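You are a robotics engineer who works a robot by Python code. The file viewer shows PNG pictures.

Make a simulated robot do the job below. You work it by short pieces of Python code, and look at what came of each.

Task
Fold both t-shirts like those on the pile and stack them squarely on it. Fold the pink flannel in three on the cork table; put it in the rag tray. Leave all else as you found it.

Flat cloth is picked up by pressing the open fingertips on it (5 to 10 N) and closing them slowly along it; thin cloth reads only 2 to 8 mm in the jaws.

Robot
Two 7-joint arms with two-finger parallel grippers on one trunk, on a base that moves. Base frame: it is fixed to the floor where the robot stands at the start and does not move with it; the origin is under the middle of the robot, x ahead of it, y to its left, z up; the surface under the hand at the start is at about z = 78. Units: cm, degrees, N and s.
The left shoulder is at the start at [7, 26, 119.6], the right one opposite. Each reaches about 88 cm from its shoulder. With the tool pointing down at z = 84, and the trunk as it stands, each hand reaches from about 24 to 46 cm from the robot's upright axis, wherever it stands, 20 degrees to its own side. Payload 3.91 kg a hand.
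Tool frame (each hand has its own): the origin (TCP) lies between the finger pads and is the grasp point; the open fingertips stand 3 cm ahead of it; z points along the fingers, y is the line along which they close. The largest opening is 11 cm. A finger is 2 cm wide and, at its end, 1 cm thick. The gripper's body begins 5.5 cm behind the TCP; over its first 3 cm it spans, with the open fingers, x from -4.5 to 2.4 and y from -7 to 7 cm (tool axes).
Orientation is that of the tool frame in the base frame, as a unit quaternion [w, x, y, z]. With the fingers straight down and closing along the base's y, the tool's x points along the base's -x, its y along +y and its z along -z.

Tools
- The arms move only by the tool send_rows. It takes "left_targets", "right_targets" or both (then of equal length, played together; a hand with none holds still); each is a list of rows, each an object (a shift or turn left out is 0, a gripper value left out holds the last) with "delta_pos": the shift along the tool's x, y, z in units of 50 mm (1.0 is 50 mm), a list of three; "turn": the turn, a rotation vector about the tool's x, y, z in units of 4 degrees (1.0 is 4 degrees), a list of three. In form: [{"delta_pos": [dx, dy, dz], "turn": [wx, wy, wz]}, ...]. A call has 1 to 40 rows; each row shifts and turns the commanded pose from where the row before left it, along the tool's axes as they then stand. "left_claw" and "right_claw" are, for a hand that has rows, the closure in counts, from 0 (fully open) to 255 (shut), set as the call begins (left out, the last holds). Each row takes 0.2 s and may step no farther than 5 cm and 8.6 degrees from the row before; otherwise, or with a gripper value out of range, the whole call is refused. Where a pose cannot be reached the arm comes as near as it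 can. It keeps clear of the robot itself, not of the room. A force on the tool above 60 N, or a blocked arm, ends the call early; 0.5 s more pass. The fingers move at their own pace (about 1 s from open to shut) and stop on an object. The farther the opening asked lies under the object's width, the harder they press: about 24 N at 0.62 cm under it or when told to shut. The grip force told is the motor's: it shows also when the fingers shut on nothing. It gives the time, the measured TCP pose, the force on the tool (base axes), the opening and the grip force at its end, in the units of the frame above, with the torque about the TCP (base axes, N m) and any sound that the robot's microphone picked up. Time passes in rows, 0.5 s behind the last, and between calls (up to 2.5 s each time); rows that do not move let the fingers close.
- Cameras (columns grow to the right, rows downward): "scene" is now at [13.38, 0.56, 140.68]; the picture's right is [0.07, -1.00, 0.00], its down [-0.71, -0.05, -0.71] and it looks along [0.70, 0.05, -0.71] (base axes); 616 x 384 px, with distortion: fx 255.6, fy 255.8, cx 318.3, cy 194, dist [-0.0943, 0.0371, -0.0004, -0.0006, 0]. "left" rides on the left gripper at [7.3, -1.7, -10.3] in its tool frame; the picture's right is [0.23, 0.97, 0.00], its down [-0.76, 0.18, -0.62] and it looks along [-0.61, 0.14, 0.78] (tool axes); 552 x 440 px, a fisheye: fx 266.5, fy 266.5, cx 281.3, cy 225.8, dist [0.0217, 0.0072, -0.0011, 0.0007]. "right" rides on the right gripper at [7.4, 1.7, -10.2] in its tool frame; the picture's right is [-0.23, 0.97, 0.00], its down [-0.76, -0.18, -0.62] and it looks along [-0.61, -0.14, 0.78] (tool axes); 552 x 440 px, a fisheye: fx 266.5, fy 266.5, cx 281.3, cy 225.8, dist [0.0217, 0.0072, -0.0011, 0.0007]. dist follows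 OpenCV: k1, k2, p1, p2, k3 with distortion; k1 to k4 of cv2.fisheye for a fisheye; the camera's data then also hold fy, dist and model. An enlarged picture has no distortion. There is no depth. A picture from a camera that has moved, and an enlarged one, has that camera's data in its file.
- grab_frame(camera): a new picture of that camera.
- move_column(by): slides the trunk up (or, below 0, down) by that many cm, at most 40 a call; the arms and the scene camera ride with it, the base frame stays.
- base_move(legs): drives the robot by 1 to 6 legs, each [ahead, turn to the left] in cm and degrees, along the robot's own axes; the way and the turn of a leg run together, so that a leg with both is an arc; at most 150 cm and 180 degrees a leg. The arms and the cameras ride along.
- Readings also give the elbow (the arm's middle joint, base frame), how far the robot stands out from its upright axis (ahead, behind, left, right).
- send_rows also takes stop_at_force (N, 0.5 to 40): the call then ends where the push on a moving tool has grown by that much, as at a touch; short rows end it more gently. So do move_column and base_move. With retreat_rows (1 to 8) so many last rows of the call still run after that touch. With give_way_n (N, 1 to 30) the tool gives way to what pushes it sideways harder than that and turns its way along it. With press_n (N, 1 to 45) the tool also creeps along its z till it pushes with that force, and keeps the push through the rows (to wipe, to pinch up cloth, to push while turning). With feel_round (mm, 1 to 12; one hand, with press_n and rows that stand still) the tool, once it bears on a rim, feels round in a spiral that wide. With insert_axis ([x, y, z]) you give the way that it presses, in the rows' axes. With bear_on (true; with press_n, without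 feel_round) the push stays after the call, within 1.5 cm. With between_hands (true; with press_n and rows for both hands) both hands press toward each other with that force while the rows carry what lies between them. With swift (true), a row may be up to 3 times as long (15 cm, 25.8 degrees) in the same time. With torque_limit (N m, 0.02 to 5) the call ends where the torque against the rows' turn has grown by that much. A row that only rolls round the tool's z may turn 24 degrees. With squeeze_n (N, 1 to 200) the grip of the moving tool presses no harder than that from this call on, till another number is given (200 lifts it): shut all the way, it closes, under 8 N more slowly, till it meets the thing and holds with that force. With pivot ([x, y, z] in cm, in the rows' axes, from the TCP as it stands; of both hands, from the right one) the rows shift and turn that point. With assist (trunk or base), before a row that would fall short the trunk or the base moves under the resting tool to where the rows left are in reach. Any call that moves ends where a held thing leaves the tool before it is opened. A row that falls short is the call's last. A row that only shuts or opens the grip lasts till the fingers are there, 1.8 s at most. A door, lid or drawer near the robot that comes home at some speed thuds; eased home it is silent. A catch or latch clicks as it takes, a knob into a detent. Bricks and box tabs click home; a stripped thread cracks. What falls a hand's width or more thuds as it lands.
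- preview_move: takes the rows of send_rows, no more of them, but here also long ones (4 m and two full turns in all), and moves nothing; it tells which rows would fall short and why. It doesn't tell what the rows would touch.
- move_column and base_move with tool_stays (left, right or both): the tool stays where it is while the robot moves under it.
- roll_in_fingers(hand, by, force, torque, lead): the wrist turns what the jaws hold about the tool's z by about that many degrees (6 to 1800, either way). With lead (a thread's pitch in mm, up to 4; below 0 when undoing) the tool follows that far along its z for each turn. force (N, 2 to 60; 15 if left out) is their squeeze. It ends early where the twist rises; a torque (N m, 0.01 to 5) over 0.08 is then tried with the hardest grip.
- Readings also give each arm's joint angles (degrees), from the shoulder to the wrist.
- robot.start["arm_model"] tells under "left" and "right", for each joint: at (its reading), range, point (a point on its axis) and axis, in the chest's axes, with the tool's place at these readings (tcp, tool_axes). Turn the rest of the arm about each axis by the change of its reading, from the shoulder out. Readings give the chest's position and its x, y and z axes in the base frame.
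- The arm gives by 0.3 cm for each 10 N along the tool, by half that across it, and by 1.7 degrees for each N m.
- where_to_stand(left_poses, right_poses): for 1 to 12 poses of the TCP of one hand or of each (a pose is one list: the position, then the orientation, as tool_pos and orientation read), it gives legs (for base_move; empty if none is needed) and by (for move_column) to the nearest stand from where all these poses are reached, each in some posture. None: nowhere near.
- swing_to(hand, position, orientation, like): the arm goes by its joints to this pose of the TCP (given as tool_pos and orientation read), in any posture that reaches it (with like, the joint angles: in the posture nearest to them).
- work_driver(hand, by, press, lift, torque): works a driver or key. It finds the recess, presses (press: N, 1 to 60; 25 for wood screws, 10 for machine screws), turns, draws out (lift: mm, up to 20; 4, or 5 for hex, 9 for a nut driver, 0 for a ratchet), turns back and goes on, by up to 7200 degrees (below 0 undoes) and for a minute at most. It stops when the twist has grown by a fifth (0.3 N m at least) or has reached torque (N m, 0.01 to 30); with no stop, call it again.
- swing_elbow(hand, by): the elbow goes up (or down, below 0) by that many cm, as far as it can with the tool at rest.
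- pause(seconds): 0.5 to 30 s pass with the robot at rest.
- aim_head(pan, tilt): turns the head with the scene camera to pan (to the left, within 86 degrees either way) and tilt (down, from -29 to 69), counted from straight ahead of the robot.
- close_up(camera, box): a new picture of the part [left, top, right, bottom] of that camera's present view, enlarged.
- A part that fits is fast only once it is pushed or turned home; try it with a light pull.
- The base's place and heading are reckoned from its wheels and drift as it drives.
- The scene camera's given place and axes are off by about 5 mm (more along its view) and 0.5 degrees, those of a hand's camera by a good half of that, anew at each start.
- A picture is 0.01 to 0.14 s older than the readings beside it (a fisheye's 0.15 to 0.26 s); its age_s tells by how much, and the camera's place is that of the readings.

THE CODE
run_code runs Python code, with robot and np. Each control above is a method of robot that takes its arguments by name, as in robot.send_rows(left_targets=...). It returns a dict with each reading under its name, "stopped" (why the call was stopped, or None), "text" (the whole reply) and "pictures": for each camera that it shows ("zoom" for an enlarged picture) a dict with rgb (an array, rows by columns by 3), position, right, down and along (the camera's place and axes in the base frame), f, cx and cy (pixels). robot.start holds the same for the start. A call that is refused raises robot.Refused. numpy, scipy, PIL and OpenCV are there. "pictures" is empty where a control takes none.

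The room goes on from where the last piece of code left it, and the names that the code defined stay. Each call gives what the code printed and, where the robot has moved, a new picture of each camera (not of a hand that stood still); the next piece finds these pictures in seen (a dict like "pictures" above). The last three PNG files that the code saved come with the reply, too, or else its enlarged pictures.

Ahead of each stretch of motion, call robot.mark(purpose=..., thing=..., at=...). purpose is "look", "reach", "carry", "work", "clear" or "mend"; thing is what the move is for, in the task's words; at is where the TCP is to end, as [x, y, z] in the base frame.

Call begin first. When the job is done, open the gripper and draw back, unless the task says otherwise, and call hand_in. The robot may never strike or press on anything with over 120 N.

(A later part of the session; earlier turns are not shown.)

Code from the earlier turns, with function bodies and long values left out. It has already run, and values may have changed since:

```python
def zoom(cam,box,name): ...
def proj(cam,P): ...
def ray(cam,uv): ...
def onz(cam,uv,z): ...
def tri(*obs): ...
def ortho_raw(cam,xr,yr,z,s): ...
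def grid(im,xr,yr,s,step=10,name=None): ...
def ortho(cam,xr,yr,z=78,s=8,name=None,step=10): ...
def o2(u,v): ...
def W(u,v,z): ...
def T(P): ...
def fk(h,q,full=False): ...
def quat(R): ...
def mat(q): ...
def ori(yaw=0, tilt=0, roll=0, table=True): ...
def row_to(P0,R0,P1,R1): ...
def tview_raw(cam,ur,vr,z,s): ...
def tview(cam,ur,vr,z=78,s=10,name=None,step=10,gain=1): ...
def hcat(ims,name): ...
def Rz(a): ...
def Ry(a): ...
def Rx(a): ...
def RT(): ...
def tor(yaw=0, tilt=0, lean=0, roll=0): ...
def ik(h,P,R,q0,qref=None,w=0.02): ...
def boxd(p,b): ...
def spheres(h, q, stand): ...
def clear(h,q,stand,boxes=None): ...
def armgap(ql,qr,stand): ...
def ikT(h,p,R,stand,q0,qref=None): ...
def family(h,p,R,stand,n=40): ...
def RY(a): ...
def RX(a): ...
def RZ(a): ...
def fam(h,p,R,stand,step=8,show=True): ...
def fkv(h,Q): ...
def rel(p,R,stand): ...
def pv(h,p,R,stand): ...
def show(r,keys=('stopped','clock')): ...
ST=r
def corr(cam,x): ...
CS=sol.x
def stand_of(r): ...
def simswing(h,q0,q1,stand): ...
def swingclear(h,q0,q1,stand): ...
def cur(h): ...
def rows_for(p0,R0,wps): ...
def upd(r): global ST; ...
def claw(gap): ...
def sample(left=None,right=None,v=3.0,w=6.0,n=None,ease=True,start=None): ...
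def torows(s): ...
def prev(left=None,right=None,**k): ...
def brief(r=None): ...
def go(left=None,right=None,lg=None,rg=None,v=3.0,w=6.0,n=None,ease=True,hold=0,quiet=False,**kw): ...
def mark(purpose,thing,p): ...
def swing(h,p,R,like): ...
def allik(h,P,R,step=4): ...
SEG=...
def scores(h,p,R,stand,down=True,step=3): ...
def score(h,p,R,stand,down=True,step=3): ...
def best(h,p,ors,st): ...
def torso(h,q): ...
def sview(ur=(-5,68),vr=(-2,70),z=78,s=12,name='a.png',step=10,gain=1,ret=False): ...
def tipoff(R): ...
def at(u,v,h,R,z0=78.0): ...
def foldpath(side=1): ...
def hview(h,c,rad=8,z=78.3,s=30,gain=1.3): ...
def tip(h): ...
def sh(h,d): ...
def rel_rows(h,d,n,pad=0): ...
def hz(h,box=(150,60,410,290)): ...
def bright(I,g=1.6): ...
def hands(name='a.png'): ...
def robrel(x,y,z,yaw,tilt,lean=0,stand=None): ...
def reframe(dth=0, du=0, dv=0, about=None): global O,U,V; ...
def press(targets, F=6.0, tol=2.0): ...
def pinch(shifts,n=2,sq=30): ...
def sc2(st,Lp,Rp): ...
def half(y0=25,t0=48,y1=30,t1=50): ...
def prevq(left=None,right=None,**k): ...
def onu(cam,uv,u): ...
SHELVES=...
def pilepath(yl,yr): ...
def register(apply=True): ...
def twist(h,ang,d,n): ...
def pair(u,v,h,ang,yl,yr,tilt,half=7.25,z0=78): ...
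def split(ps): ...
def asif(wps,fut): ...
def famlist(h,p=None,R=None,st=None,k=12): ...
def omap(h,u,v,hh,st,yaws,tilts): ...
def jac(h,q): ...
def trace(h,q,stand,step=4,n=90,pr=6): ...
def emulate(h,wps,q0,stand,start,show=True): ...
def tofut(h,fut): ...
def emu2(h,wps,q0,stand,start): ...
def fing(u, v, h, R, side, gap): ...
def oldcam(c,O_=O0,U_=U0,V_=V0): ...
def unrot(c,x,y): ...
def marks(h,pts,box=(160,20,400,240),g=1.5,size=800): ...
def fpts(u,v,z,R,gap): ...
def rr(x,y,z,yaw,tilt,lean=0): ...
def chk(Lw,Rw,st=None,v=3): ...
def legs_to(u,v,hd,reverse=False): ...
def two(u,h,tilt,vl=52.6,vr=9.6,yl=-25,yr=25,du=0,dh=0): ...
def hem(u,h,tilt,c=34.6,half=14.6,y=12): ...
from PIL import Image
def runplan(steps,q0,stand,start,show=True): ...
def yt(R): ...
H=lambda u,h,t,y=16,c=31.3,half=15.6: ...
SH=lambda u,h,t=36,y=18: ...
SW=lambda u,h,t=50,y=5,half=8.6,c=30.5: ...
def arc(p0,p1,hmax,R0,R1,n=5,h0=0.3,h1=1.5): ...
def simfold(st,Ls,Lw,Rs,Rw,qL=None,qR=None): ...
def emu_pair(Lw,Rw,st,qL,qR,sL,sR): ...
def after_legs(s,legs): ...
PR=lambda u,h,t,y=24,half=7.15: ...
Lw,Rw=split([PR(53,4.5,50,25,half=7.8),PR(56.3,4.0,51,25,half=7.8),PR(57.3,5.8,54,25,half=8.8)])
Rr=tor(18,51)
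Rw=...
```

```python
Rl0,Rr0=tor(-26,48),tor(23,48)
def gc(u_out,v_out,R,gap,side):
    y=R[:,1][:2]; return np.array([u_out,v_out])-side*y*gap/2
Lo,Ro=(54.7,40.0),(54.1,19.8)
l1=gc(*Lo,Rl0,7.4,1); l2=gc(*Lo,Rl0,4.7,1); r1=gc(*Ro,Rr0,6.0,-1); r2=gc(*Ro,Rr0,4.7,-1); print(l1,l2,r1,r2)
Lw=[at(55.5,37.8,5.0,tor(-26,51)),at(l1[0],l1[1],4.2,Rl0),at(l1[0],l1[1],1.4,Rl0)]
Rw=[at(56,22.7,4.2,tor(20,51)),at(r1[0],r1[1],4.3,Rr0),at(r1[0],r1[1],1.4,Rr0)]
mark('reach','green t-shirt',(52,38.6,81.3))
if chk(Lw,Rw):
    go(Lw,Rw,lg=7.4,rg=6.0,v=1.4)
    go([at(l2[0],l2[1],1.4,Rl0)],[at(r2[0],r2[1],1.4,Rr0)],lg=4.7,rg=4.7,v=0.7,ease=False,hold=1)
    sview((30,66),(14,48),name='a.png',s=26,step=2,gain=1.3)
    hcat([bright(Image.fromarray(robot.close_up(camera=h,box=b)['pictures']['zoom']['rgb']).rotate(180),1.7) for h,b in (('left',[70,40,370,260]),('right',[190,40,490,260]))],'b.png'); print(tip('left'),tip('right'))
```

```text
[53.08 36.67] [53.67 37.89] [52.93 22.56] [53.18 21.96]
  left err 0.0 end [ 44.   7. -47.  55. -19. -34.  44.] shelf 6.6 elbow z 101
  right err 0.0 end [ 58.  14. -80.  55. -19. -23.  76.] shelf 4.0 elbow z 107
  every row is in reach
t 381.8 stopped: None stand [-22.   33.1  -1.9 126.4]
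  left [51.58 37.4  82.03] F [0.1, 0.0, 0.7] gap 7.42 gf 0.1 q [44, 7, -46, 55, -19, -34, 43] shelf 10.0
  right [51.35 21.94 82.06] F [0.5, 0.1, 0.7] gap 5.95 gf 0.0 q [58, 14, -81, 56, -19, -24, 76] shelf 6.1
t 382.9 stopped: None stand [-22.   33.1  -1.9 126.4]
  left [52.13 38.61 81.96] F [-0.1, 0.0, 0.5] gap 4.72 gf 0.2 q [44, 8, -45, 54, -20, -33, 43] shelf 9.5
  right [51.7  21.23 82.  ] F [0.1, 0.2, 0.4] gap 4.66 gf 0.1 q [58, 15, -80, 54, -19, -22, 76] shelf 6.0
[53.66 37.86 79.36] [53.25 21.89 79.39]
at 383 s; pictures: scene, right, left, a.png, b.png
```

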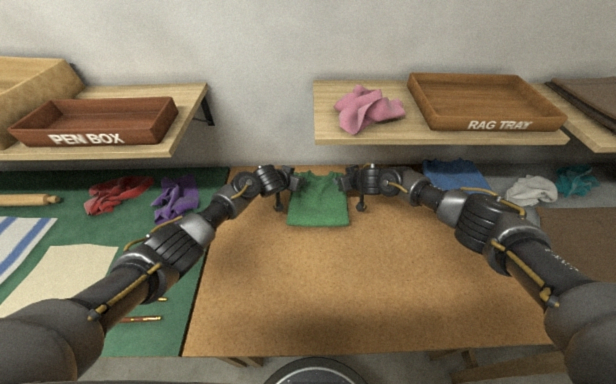

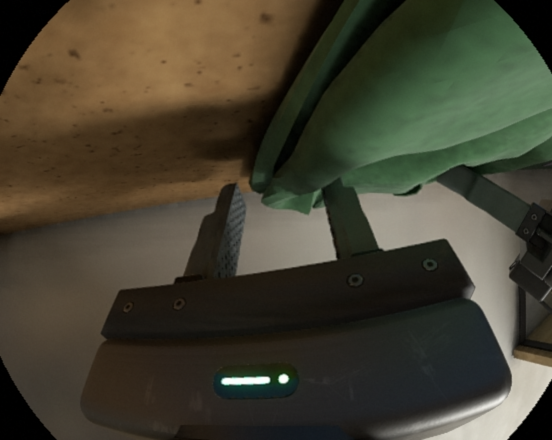

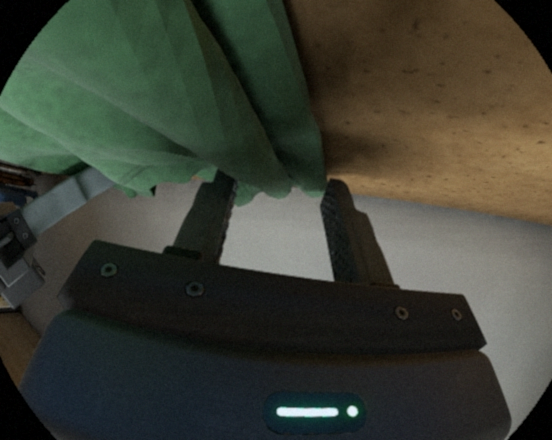

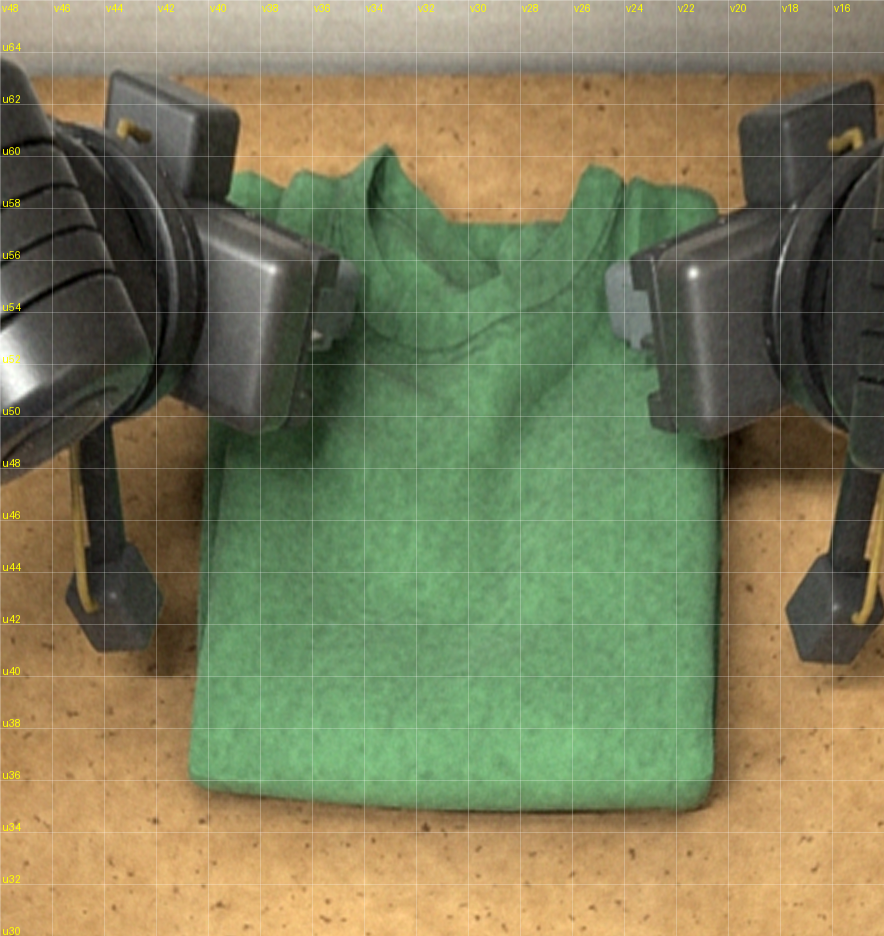

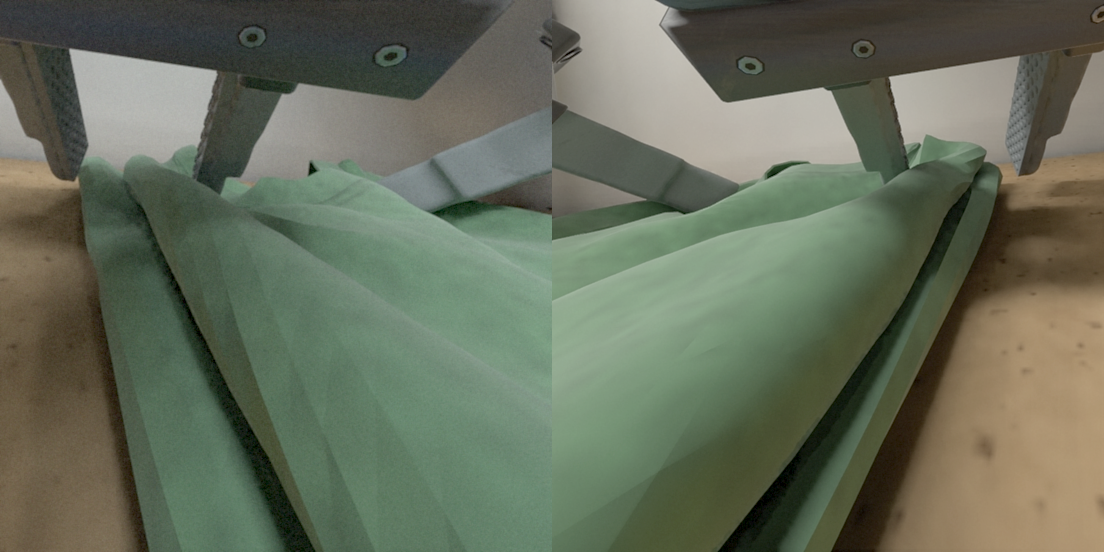

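```python
press({'left':(53.67,37.9,78.55,Rl0),'right':(53.2,22.0,78.55,Rr0)},F=6)
hands('c.png')
pinch({'left':(-0.45,-0.92,0),'right':(-0.5,1.2,0)},sq=200)
hcat([bright(Image.fromarray(robot.close_up(camera=h,box=b)['pictures']['zoom']['rgb']).rotate(180),1.7) for h,b in (('left',[130,60,400,260]),('right',[160,60,430,260]))],'b.png'); print(tip('left'),tip('right'))
sview((30,66),(14,48),name='a.png',s=26,step=2,gain=1.3)
```

```text
pressed {'left': ([53.68, 37.84, 78.86], [-0.3, 0.3, 6.8]), 'right': ([53.19, 22.03, 78.79], [0.3, -2.0, 6.8])}
t 385.6 stopped: None stand [-22.2  33.1  -1.9 126.4]
  left [51.66 37.71 81.46] F [-1.8, -0.5, 5.9] gap 0.67 gf 12.6 q [44, 7, -46, 53, -18, -32, 42] shelf 10.0
  right [51.05 22.68 81.38] F [-0.3, 0.8, 5.2] gap 0.58 gf 17.8 q [57, 13, -80, 54, -17, -22, 75] shelf 7.1
[53.2  36.96 78.87] [52.61 23.37 78.79]
at 386 s; pictures: scene, right, left, c.png, b.png, a.png
```

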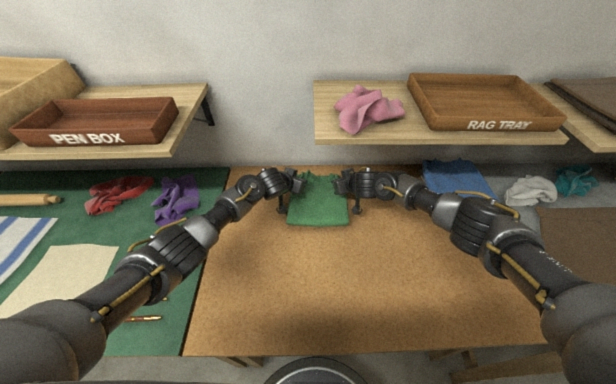

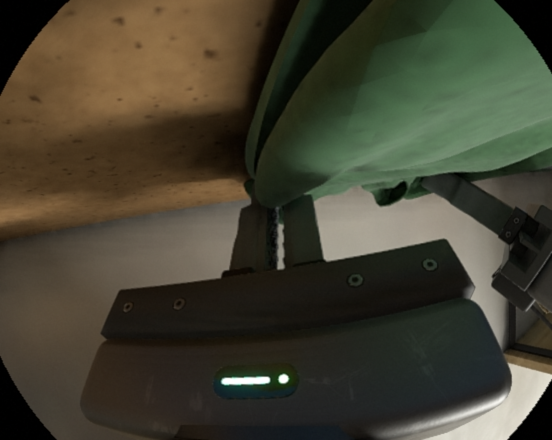

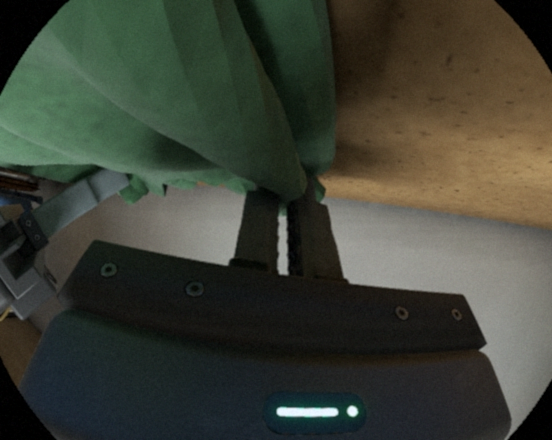

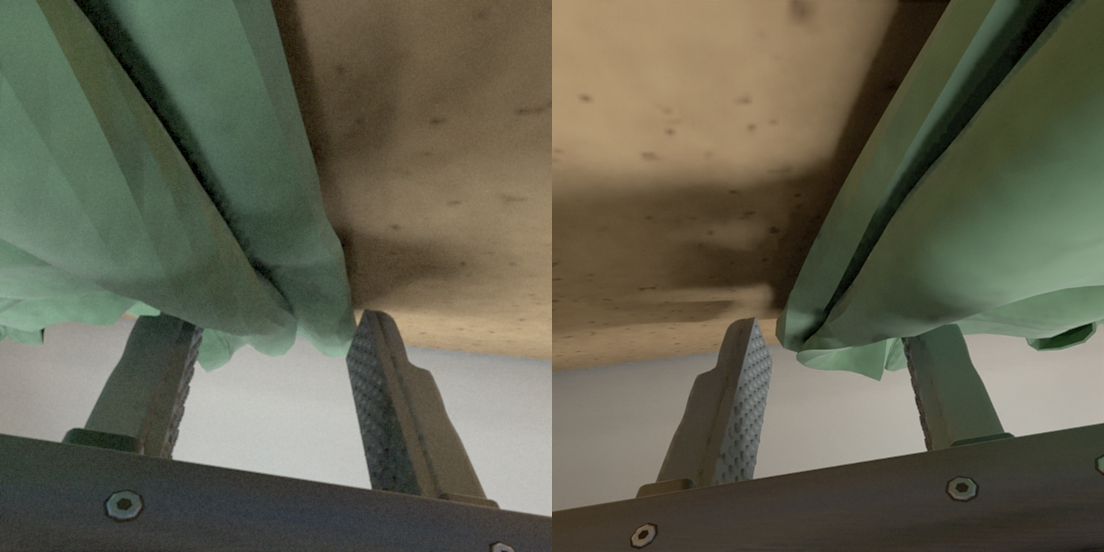

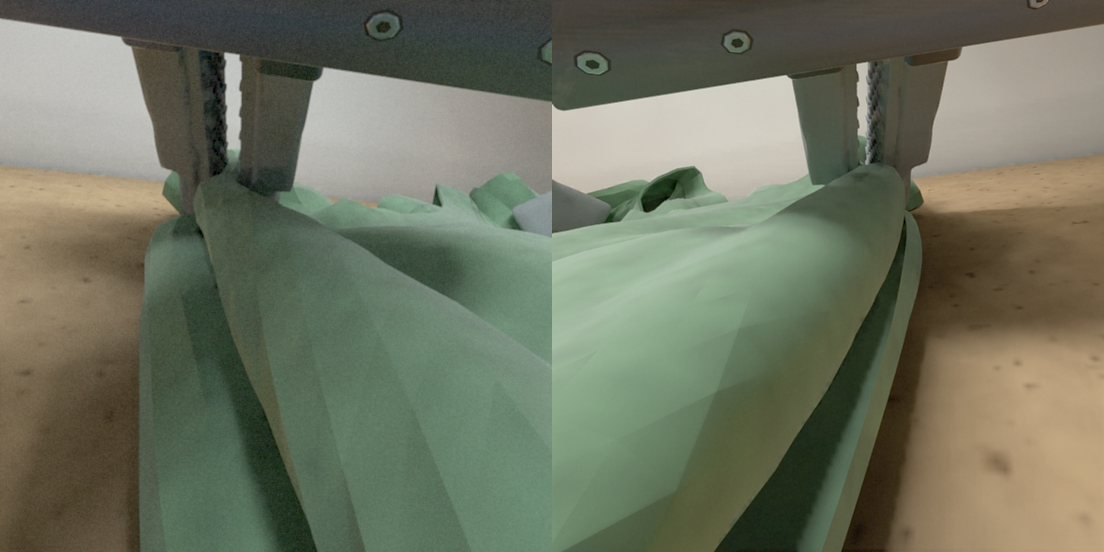

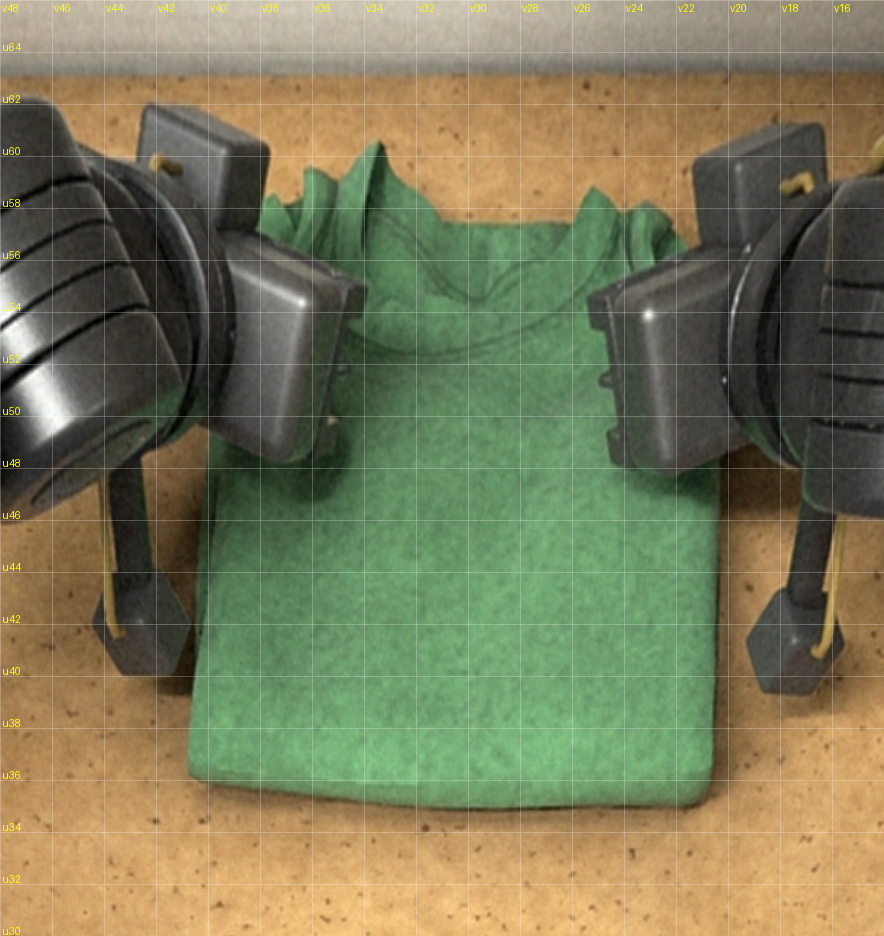

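```python
print(SHELVES)
PK=lambda u,h,t,y=24.5,half=6.85,ang=-2.2,v=None: pair(u,30.15+0.035*(52.9-u) if v is None else v,h,ang,-y,y,t,half=half)
mark('carry','green t-shirt',(53.5,-10.5,88.5))
Lw,Rw=split([PK(52.3,3.2,51),PK(50.8,6.2,55)])
if chk(Lw,Rw):
    go(Lw,Rw,v=1.4)
    hcat([bright(Image.fromarray(robot.close_up(camera=h,box=b)['pictures']['zoom']['rgb']).rotate(180),1.7) for h,b in (('left',[100,0,430,260]),('right',[130,0,460,260]))],'b.png'); print(tip('left'),tip('right'))
    sview((30,66),(14,48),name='a.png',s=22,step=2,gain=1.3)
```

```text
[((35.5, 63), (-27.5, 32), (110.6, 112.6)), ((32.5, 63), (61, 150), (110.6, 119)), ((32.5, 63), (-150, -30.4), (110.6, 118)), ((62.5, 80), (-200, 200), (0, 300)), ((37, 60), (-26, 5.5), (112, 116.4)), ((40, 63), (-25, -22), (109.5, 111)), ((50, 63), (-25, -22), (105, 111)), ((57, 63), (-25, -22), (98, 111)), ((50, 63), (-35, -32), (105, 111)), ((57, 63), (-35, -32), (98, 111)), ((50, 63), (26, 29), (105, 111)), ((57, 63), (26, 29), (98, 111))]
  left err 0.0 end [ 39.  13. -45.  72. -17. -38.  44.] shelf 10.2 elbow z 99
  right err 0.0 end [ 56.  21. -80.  73. -12. -33.  76.] shelf 6.4 elbow z 107
  every row is in reach
t 387.2 stopped: None stand [-22.   33.1  -1.9 126.3]
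  left [49.36 38.01 86.2 ] F [0.0, 0.0, -0.1] gap 0.67 gf 12.3 q [40, 13, -47, 72, -17, -38, 45] shelf 10.4
  right [48.78 22.58 86.22] F [0.5, 0.1, -0.1] gap 0.58 gf 17.5 q [56, 21, -81, 74, -11, -34, 76] shelf 6.7
[51.13 37.13 83.8 ] [50.63 23.31 83.84]
at 387 s; pictures: scene, right, left, b.png, a.png
```

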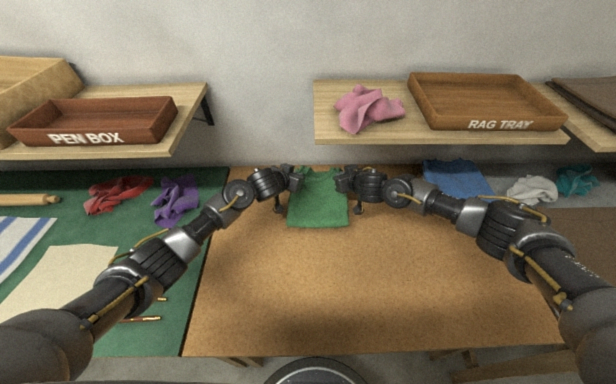

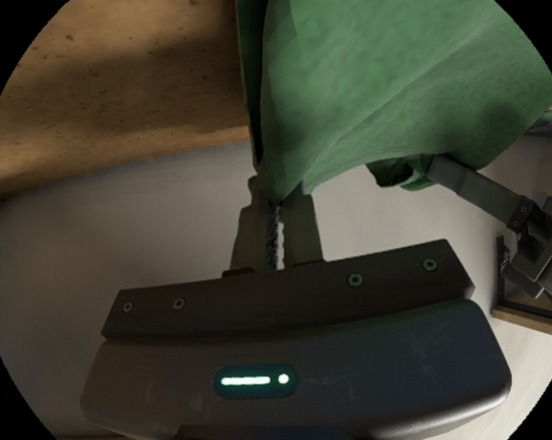

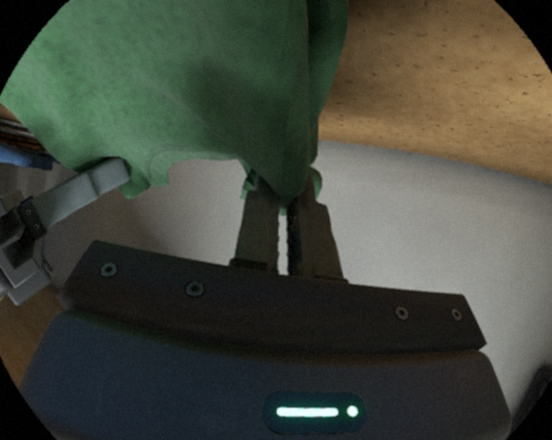

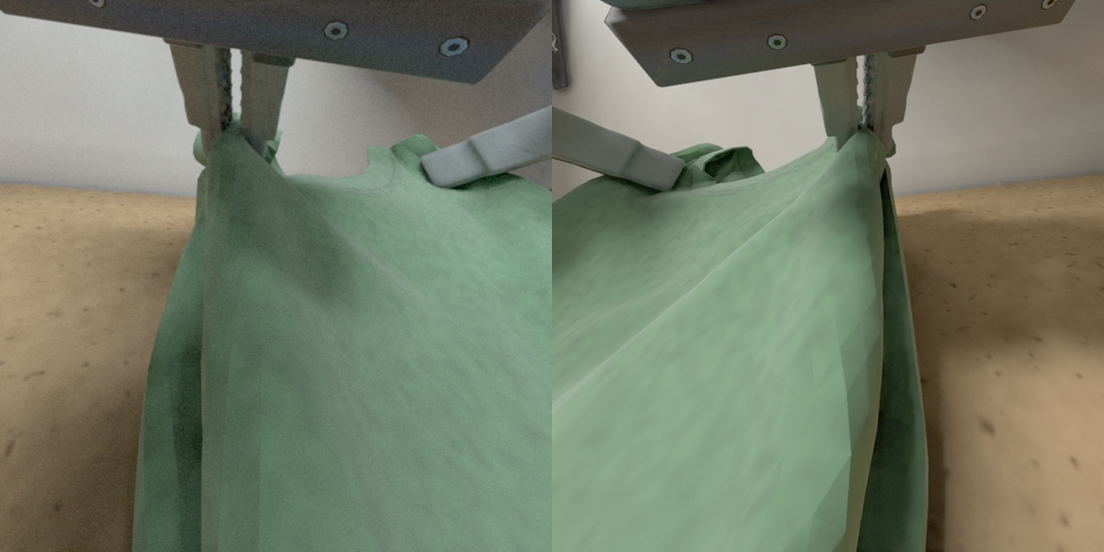

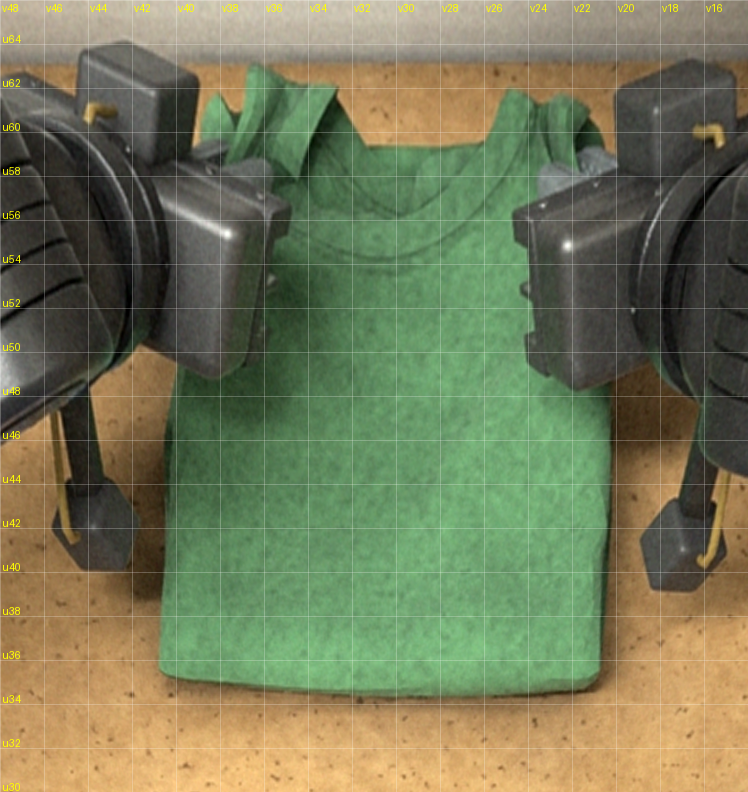

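```python
s0=stand_of(ST); q0={h:ST[h+'_joint angles'] for h in ('left','right')}; start={h:cur(h) for h in q0}
tr=trace('right',q0['right'],s0,pr=400)
qlow=min([x for x in tr if x[1]>0 and abs(x[2])<60],key=lambda x:abs(x[2]+45)); print(qlow.round(),fk('right',qlow,True)[2][3][2]+s0[3])
lift=[PK(46,12,63),PK(40,17.5,70),PK(34,22.5,75)]
def moved(pose,a,b):
    M=Rz(b[2]-a[2]); return {h:(M@(p-[a[0],a[1],a[3]])+[b[0],b[1],b[3]],M@R) for h,(p,R) in pose.items()}
for qr in (q0['right'],qlow):
    print('lift',np.round(qr)); q1,st1,pose1=runplan([('rows',lift)],{'left':q0['left'],'right':qr},s0,start)
    for fin,yl,yr in (((-22.5,-5,-10,129),-28,20),((-22.5,-9,-6,129),-26,23),((-22.2,0,-14,129),-32,18),((-23,-9,-6,131.5),-26,23)):
        pose2=moved(pose1,s0,fin); print(' stand',fin,'tips',[(p+tipoff(R)).round(1) for p,R in pose2.values()])
        PP=lambda u,h,t: pair(u,-18,h,0,yl,yr,t,half=6.85)
        runplan([('rows',[PP(34,27.5,78),PP(40,23.3,74),PP(47,17.3,66),PP(53,11.6,58),PP(55.4,7.8,52)])],q1,fin,pose2)
```

```text
[  87.    7. -148.   74.    4.  -31.  133.] elbow z 122 torso 5.3 shelf 1.9
[ 39.  14. -46.  73. -16. -39.  44.] 98.62112497811214
lift [ 56.  21. -81.  74. -11. -34.  76.]
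   left err 0.0 q [ 22.  24. -51. 126.  19. -56.  21.] margin 18 shelf 9.1 torso 5.6 elbow z 94
   right err 0.0 q [ 46.  33. -88. 126.  47. -57.  29.] margin 18 shelf 6.1 torso 7.1 elbow z 103
 stand (-22.5, -5, -10, 129) tips [array([ 33.8,  -8.3, 103.2]), array([ 31.4, -21.8, 103.2])]
   left err 0.04 q [ 42.   3. -34.  57. -12. -39.  31.] margin 18 shelf 1.5 torso 3.8 elbow z 102
   right err 0.0 q [ 66.   8. -91.  41. -16.  -8.  81.] margin 18 shelf -0.1 torso 5.7 elbow z 113
 stand (-22.5, -9, -6, 129) tips [array([ 33.9,  -8.4, 103.2]), array([ 32.4, -22. , 103.2])]
   left err 0.01 q [ 43.   3. -37.  55. -13. -38.  33.] margin 18 shelf 1.6 torso 3.8 elbow z 103
   right err 0.0 q [ 65.  12. -91.  48. -16. -12.  82.] margin 17 shelf -0.3 torso 6.3 elbow z 113
 stand (-22.2, 0, -14, 129) tips [array([ 33.8,  -7.3, 103.2]), array([ 30.4, -20.5, 103.2])]
   left err 0.01 q [ 42.   3. -33.  56. -12. -39.  30.] margin 18 shelf 1.1 torso 3.8 elbow z 102
   right err 0.0 q [ 67.   4. -93.  31. -16.  -0.  80.] margin 18 shelf -0.0 torso 4.0 elbow z 114
 stand (-23, -9, -6, 131.5) tips [array([ 33.4,  -8.4, 105.7]), array([ 31.9, -22. , 105.7])]
   left err 0.0 q [ 44.   2. -40.  48. -12. -32.  34.] margin 19 shelf 1.6 torso 3.6 elbow z 106
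   right err 0.0 q [ 63.   9. -90.  39. -14.  -7.  79.] margin 18 shelf -0.4 torso 5.1 elbow z 114
lift [ 39.  14. -46.  73. -16. -39.  44.]
   left err 0.0 q [ 22.  24. -51. 126.  19. -56.  21.] margin 18 shelf 9.1 torso 5.6 elbow z 94
   right err 0.0 q [ 21.  24. -49. 127.  18. -56.  21.] margin 17 shelf 6.1 torso 5.7 elbow z 94
 stand (-22.5, -5, -10, 129) tips [array([ 33.8,  -8.3, 103.2]), array([ 31.4, -21.8, 103.2])]
   left err 0.04 q [ 42.   3. -34.  57. -12. -39.  31.] margin 18 shelf 1.5 torso 3.8 elbow z 102
   right err 0.0 q [ 56.   6. -55.  39. -24. -17.  48.] margin 17 shelf 0.4 torso 5.0 elbow z 109
 stand (-22.5, -9, -6, 129) tips [array([ 33.9,  -8.4, 103.2]), array([ 32.4, -22. , 103.2])]
   left err 0.01 q [ 43.   3. -37.  55. -13. -38.  33.] margin 18 shelf 1.6 torso 3.8 elbow z 103
   right err 0.0 q [ 53.   9. -54.  47. -24. -21.  50.] margin 17 shelf 0.2 torso 5.5 elbow z 108
 stand (-22.2, 0, -14, 129) tips [array([ 33.8,  -7.3, 103.2]), array([ 30.4, -20.5, 103.2])]
   left err 0.01 q [ 42.   3. -33.  56. -12. -39.  30.] margin 18 shelf 1.1 torso 3.8 elbow z 102
   right err 0.0 q [ 60.   2. -57.  27. -24. -10.  47.] margin 18 shelf 0.6 torso 3.6 elbow z 111
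 stand (-23, -9, -6, 131.5) tips [array([ 33.4,  -8.4, 105.7]), array([ 31.9, -22. , 105.7])]
   left err 0.0 q [ 44.   2. -40.  48. -12. -32.  34.] margin 19 shelf 1.6 torso 3.6 elbow z 106
   right err 0.0 q [ 54.   6. -54.  37. -21. -15.  46.] margin 18 shelf 0.2 torso 4.5 elbow z 110
at 387 s; pictures: none, as the robot has not moved
```

```python
print(SEG)
fin=(-22.5,-7,-8,126.4)
q1,st1,pose1=runplan([('rows',lift)],{'left':q0['left'],'right':qlow},s0,start,show=False); pose2=moved(pose1,s0,fin)
for u,hs in ((34,(26.5,)),(37,(25,)),(40,(22.5,21)),(44,(19.5,18)),(47,(17,15.5)),(53,(11.6,10.5)),(55.4,(8.2,7.5))):
    for h in hs:
        row=[]
        for t in (50,56,62,68,74,80,86):
            P=pair(u,-18,h,0,-27,21,t,half=6.85); c=[]
            for hand,p in zip(('left','right'),P):
                Q,e=emu2(hand,[p],q1[hand],fin,pose2[hand]); c.append(round(clear(hand,Q[-1],fin),1))
            row.append((t,*c))
        print(u,h,' '.join(f'{t}:{a}/{b}' for t,a,b in row))
```

```text
[(0, 1, 5, 0.3), (0, 1, 5, 0.45), (0, 1, 5, 0.6), (0, 1, 5, 0.8), (0, 1, 5, 1), (1, 2, 4.5, 0.25), (1, 2, 4.5, 0.5), (1, 2, 4.5, 0.75), (1, 2, 4.5, 1), (2, 3, 4.5, 0.5), (2, 3, 4.5, 1), (3, 4, 4.5, 0.2), (3, 4, 4.5, 0.4)]
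34 26.5 50:2.2/-0.0 56:3.0/0.8 62:3.6/1.5 68:4.1/2.1 74:4.8/2.8 80:5.4/3.5 86:6.1/4.2
37 25 50:-0.8/-3.0 56:-0.0/-2.2 62:0.7/-1.3 68:1.5/-0.3 74:2.4/0.7 80:3.3/1.8 86:4.3/2.8
40 22.5 50:-1.8/-1.8 56:-1.0/-1.0 62:0.0/-0.2 68:1.1/0.8 74:2.3/1.8 80:3.4/2.9 86:4.6/4.1
40 21 50:-0.3/-1.0 56:0.5/0.2 62:1.5/1.3 68:2.6/2.3 74:3.7/3.3 80:4.8/4.4 86:6.0/5.6
44 19.5 50:-1.5/-3.0 56:0.1/-1.3 62:1.6/0.4 68:3.2/2.2 74:4.7/3.9 80:5.9/5.4 86:7.0/7.0
44 18 50:-0.5/-2.0 56:1.3/-0.2 62:2.9/1.7 68:4.5/3.5 74:6.0/5.3 80:7.4/6.9 86:8.5/8.5
47 17 50:-1.7/-3.4 56:0.2/-1.1 62:2.2/1.1 68:4.2/3.3 74:6.0/5.4 80:7.8/7.3 86:9.4/9.2
47 15.5 50:-0.7/-2.1 56:1.4/0.1 62:3.5/2.4 68:5.5/4.6 74:7.5/6.8 80:9.2/8.8 86:10.9/10.7
53 11.6 50:1.0/-0.7 56:3.5/1.7 62:5.5/4.4 68:7.5/6.9 74:9.7/8.1 80:12.0/9.3 86:12.4/9.9
53 10.5 50:2.1/0.3 56:4.6/2.7 62:6.6/5.4 68:8.6/8.0 74:10.8/9.0 80:12.3/9.9 86:12.4/10.6
55.4 8.2 50:3.7/1.9 56:5.9/4.3 62:8.3/6.0 68:9.5/7.1 74:9.7/8.1 80:9.9/9.1 86:10.0/10.1
55.4 7.5 50:4.3/2.4 56:6.5/4.9 62:8.9/6.4 68:9.5/7.5 74:9.7/8.5 80:9.9/9.6 86:10.0/10.2
at 387 s; pictures: none, as the robot has not moved
```

```python
lift=[PK(46,12,64),PK(40,18,73),PK(35.5,23,79),PK(33,26.8,80)]
fin=(-22.5,-6,-9,126.4)
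q1,st1,pose1=runplan([('rows',lift)],{'left':q0['left'],'right':qlow},s0,start); pose2=moved(pose1,s0,fin)
PP=lambda u,h,t,yl=-27,yr=24,half=6.85,v=-18: pair(u,v,h,0,yl,yr,t,half=half)
runplan([('rows',[PP(33.5,26.5,81),PP(36.5,24.3,84),PP(40,21.8,82),PP(44,18.8,77),PP(47,16.5,72),PP(53,11,62),PP(55.4,8.0,56)])],q1,fin,pose2)
ez=T(ST['right_elbow'])[2]
upd(robot.swing_elbow(hand='right',by=float(round(98.6-ez,1)))); brief()
Lw,Rw=split(lift)
if chk(Lw,Rw):
    go(Lw,Rw,v=2.6)
    hcat([bright(Image.fromarray(robot.grab_frame(camera=h)['pictures'][h]['rgb']).rotate(180)) for h in ('left','right')],'b.png')
```

```text
left err 0.0 q [ 21.  22. -50. 131.  24. -56.  13.] margin 13 shelf 9.3 torso 5.6 elbow z 93
   right err 0.0 q [ 20.  22. -48. 131.  23. -56.  14.] margin 13 shelf 6.1 torso 5.7 elbow z 93
   left err 0.01 q [ 41.   5. -35.  63. -10. -40.  32.] margin 14 shelf 4.4 torso 4.0 elbow z 99
   right err 0.02 q [ 56.  11. -58.  48. -24. -16.  51.] margin 13 shelf 3.0 torso 5.8 elbow z 107
t 388.7 stopped: None stand [-22.   33.1  -1.9 126.4]
  left [49.36 38.04 86.21] F [-0.1, -0.3, 0.2] gap 0.67 gf 13.0 q [40, 13, -47, 72, -17, -38, 45] shelf 10.4
  right [48.79 22.58 86.22] F [0.4, 0.4, 0.0] gap 0.58 gf 17.8 q [39, 14, -47, 73, -16, -38, 45] shelf 8.9
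  left err 0.0 end [ 21.  22. -50. 131.  24. -56.  14.] shelf 9.3 elbow z 94
  right err 0.0 end [ 21.  23. -50. 131.  24. -56.  14.] shelf 6.1 elbow z 94
  every row is in reach
t 391.7 stopped: None stand [-22.   33.1  -1.9 126.3]
  left [ 30.7   39.02 105.96] F [-0.3, -0.2, -0.1] gap 0.67 gf 12.1 q [20, 22, -49, 131, 24, -55, 14] shelf 9.6
  right [ 30.2   22.8  106.17] F [0.4, 0.0, -0.3] gap 0.58 gf 17.3 q [20, 23, -48, 132, 21, -57, 16] shelf 6.7
at 392 s; pictures: scene, right, left, b.png
```

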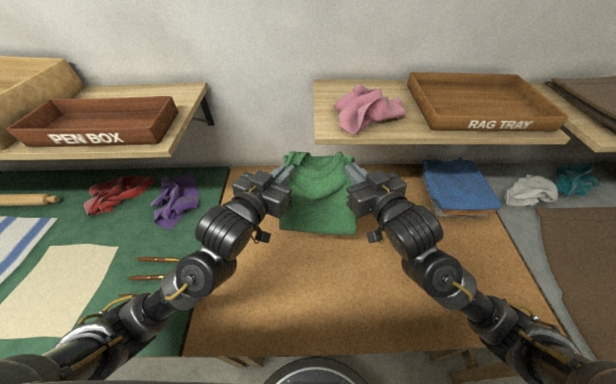

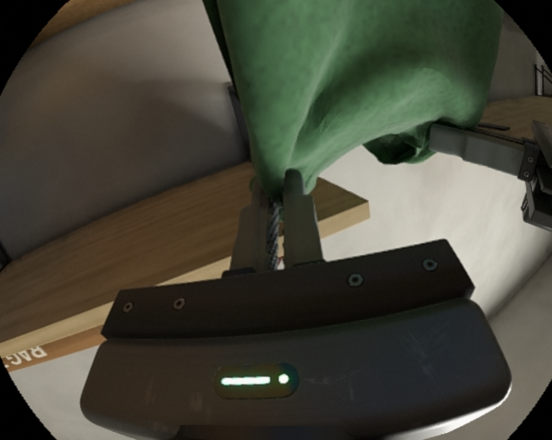

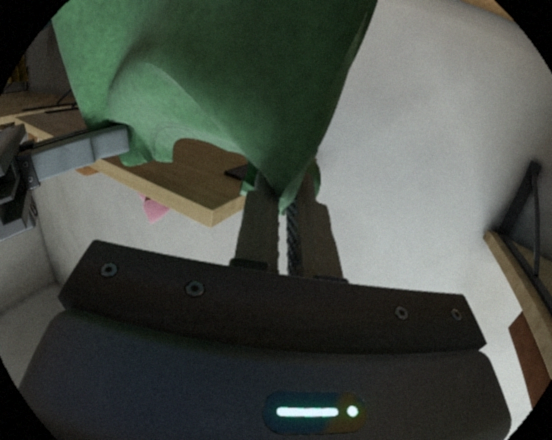

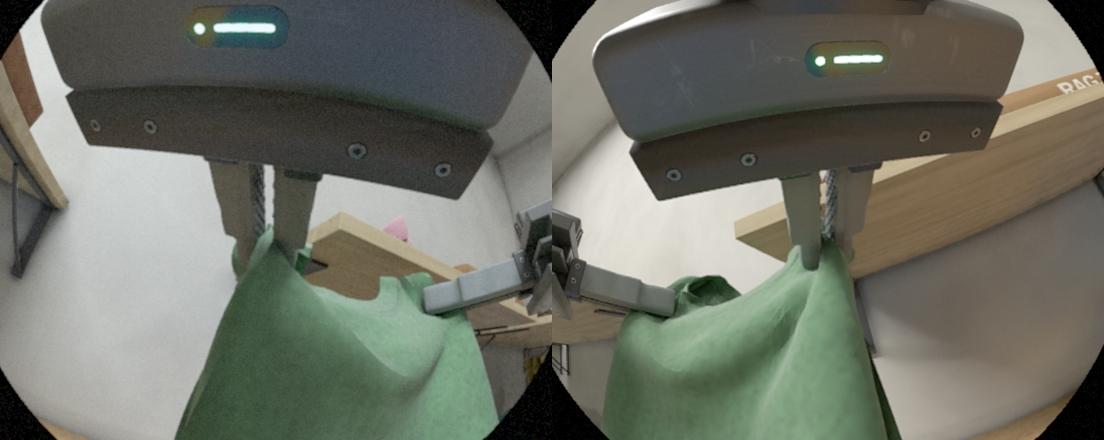

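```python
legs=legs_to(-23,-6,-9); print(legs)
upd(robot.base_move(legs=legs)); brief()
register()
print(tip('left'),tip('right'),np.round(stand_of(ST),1))
hcat([bright(Image.fromarray(robot.grab_frame(camera=h)['pictures'][h]['rgb']).rotate(180)) for h in ('left','right')],'b.png')
p=zoom('scene',[230,110,430,260],'a.png')
```

```text
[[0, -89.52175900357182], [39.0881436230912, 0], [0, 82.47131843936404]]
t 403.2 stopped: None stand [-22.8  -5.6  -7.2 126.3]
  left [ 30.18  -4.53 106.  ] F [-0.4, -0.1, -0.2] gap 0.62 gf 12.0 q [20, 21, -49, 131, 25, -56, 12] shelf 6.0
  right [ 28.21 -20.64 106.16] F [0.2, -0.1, -0.5] gap 0.51 gf 16.0 q [20, 23, -48, 132, 20, -56, 16] shelf 7.2
register [-0.16 -0.83  0.18] n 33 inliers [6, 13, 9]
[ 33.49  -6.15 104.71] [ 31.83 -19.94 104.85] [-21.9  -5.9  -7.  126.3]
at 404 s; pictures: scene, right, left, b.png, a.png
```

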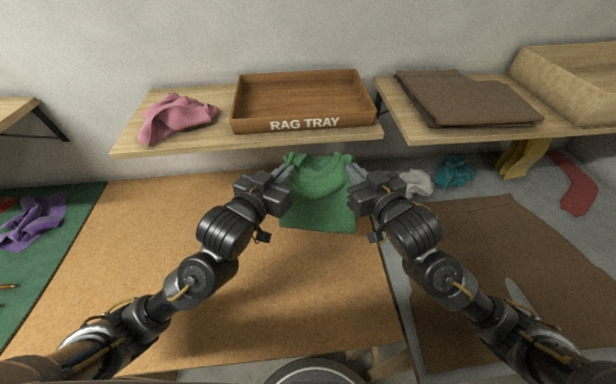

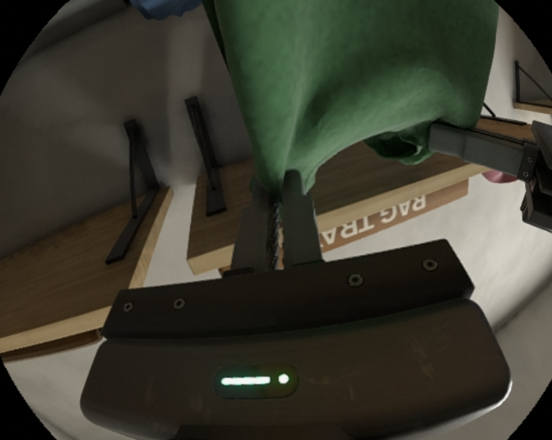

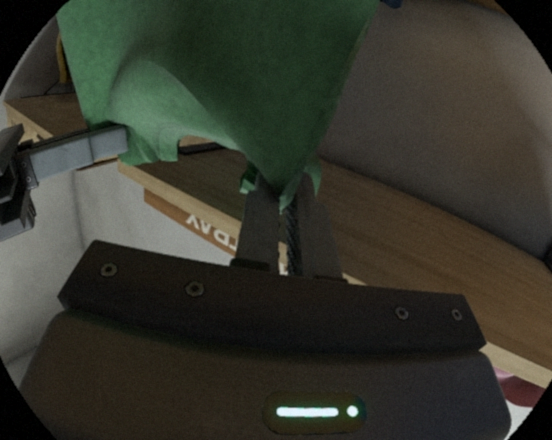

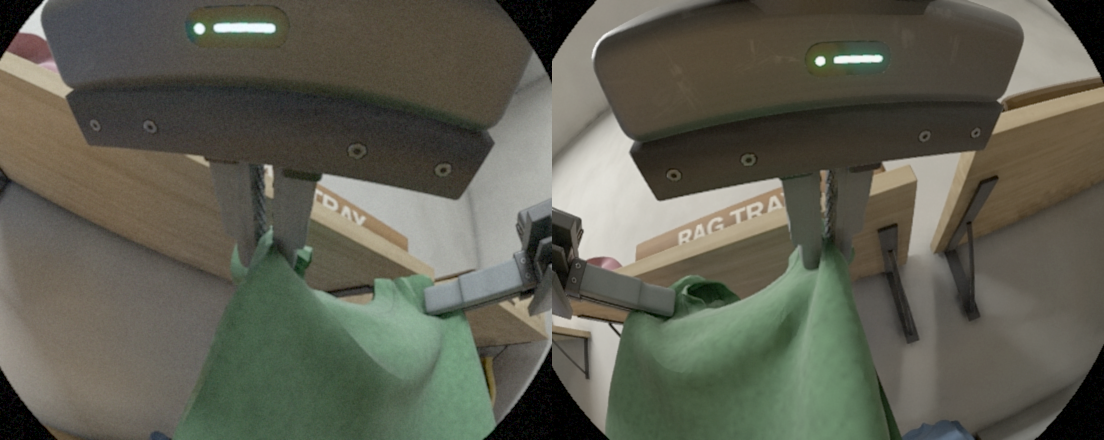

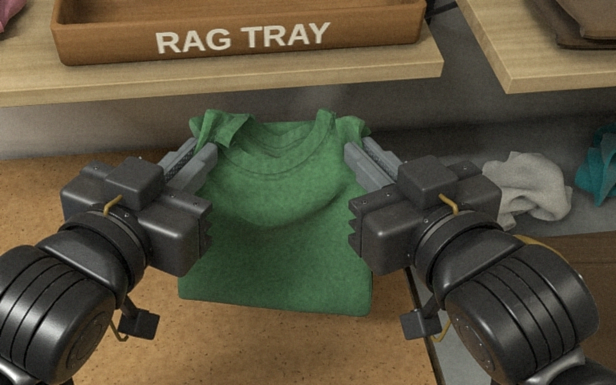

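```python
c=corr(p,CS); o,d=T(c['position']),None
for uv in ((180,297),(275,307),(368,314)):
    P=T(onz(c,uv,86)); dd=P-o; u_=32.2-0.12*(-13-P[1])*1; t=(u_-o[0])/dd[0]; print((o+dd*t).round(1))
PP=lambda u,h,t,yl=-27,yr=24,half=6.9,v=-17.9: pair(u,v,h,0,yl,yr,t,half=half)
Lw,Rw=split([PP(33.6,26.7,82,v=-17.5),PP(36.5,24.8,85),PP(40,22.0,83),PP(44,18.9,77),PP(47,16.6,72)])
if chk(Lw,Rw):
    go(Lw,Rw,v=1.5,w=4,stop_at_force=8)
    hcat([bright(Image.fromarray(robot.grab_frame(camera=h)['pictures'][h]['rgb']).rotate(180)) for h in ('left','right')],'b.png')
    sview((24,56),(-36,0),z=84.5,name='a.png',s=24,step=2,gain=1.3)
```

```text
[33.5 -1.7 81.8]
[ 32.3 -13.   79.5]
[ 31.1 -24.5  77.8]
  left err 0.0 end [ 28.   9. -43.  95.   9. -44.  23.] shelf 4.3 elbow z 94
  right err 0.0 end [ 40.  29. -52.  93. -10. -28.  52.] shelf 2.8 elbow z 101
  every row is in reach
t 413.6 stopped: None stand [-21.9  -5.9  -7.1 126.3]
  left [44.64 -9.92 96.28] F [0.0, -0.5, -0.1] gap 0.62 gf 11.5 q [28, 9, -42, 95, 8, -44, 22] shelf 5.9
  right [ 44.59 -25.79  96.24] F [0.0, 0.2, -0.2] gap 0.51 gf 15.8 q [39, 29, -52, 93, -10, -28, 51] shelf 5.0
at 415 s; pictures: scene, right, left, b.png, a.png
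```

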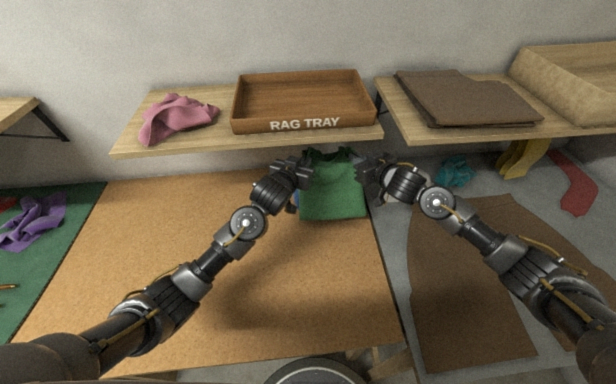

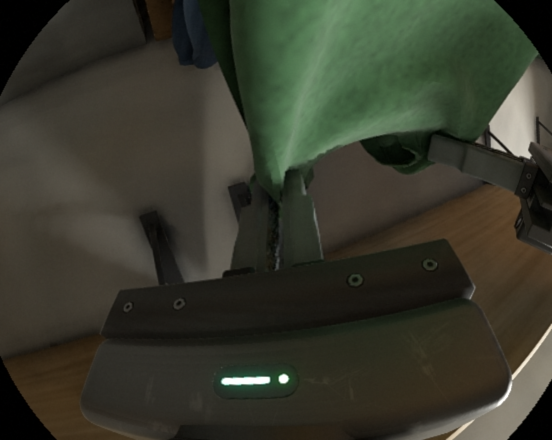

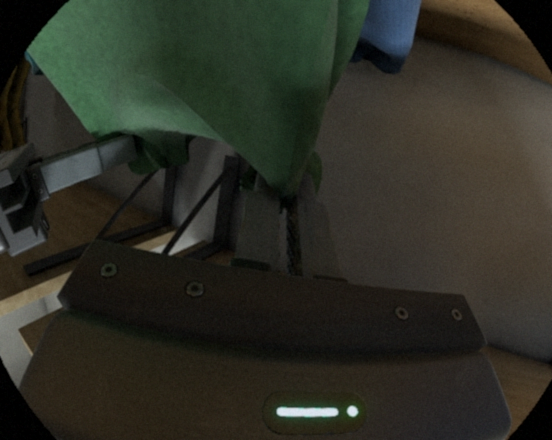

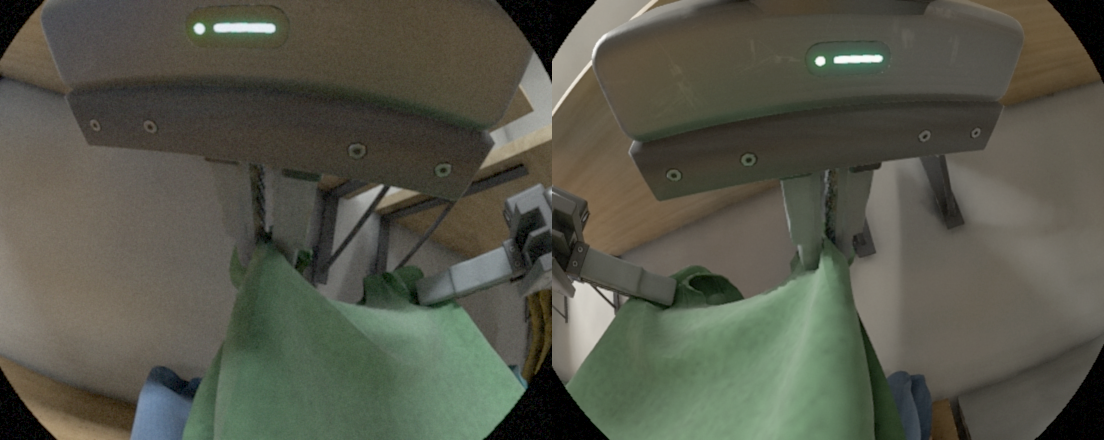

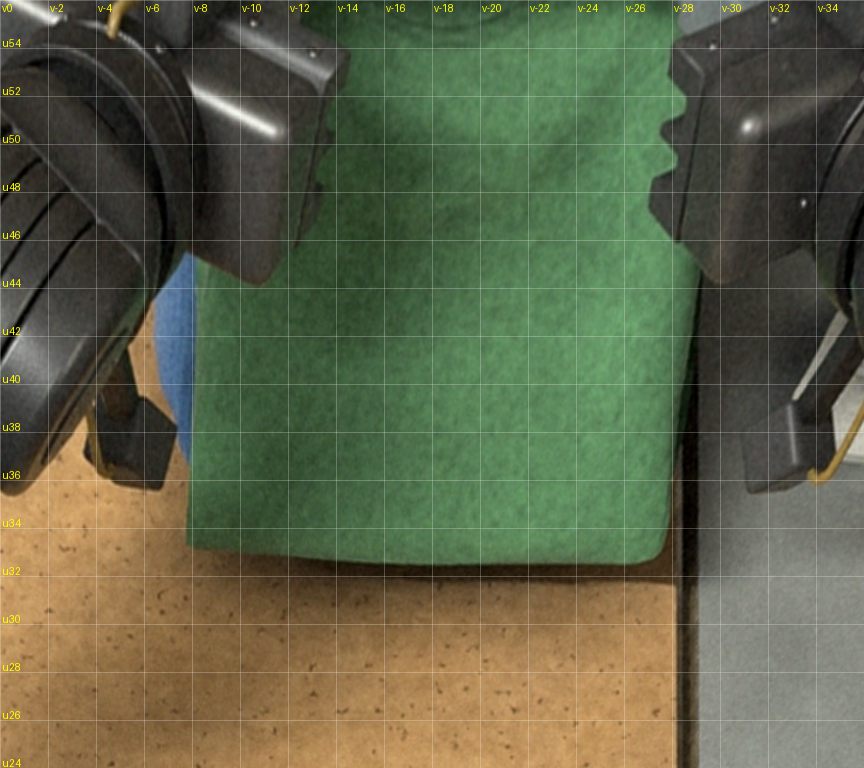

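```python
Lw,Rw=split([PP(52.5,12,63,yr=25),PP(55.0,8.8,57,yr=25)])
if chk(Lw,Rw):
    go(Lw,Rw,v=1.2,w=4,stop_at_force=8)
    hcat([bright(Image.fromarray(robot.grab_frame(camera=h)['pictures'][h]['rgb']).rotate(180),1.8) for h in ('left','right')],'b.png')
    sview((26,64),(-36,0),z=85.5,name='a.png',s=22,step=2,gain=1.3)
    p=zoom('scene',[280,140,390,225],'c.png')
```

```text
left err 0.0 end [ 40.   3. -35.  65.  -9. -41.  29.] shelf 5.1 elbow z 99
  right err 0.0 end [ 53.  16. -55.  57. -24. -19.  52.] shelf 3.3 elbow z 105
  every row is in reach
t 420.4 stopped: None stand [-21.9  -5.8  -7.1 126.3]
  left [53.18 -9.98 89.11] F [-0.1, -0.2, -0.2] gap 0.62 gf 11.8 q [40, 3, -36, 65, -9, -41, 30] shelf 6.6
  right [ 53.11 -25.73  89.16] F [-0.3, 0.2, -0.3] gap 0.51 gf 15.9 q [52, 16, -54, 58, -25, -19, 51] shelf 3.3
at 420 s; pictures: scene, right, left, b.png, a.png, c.png
```

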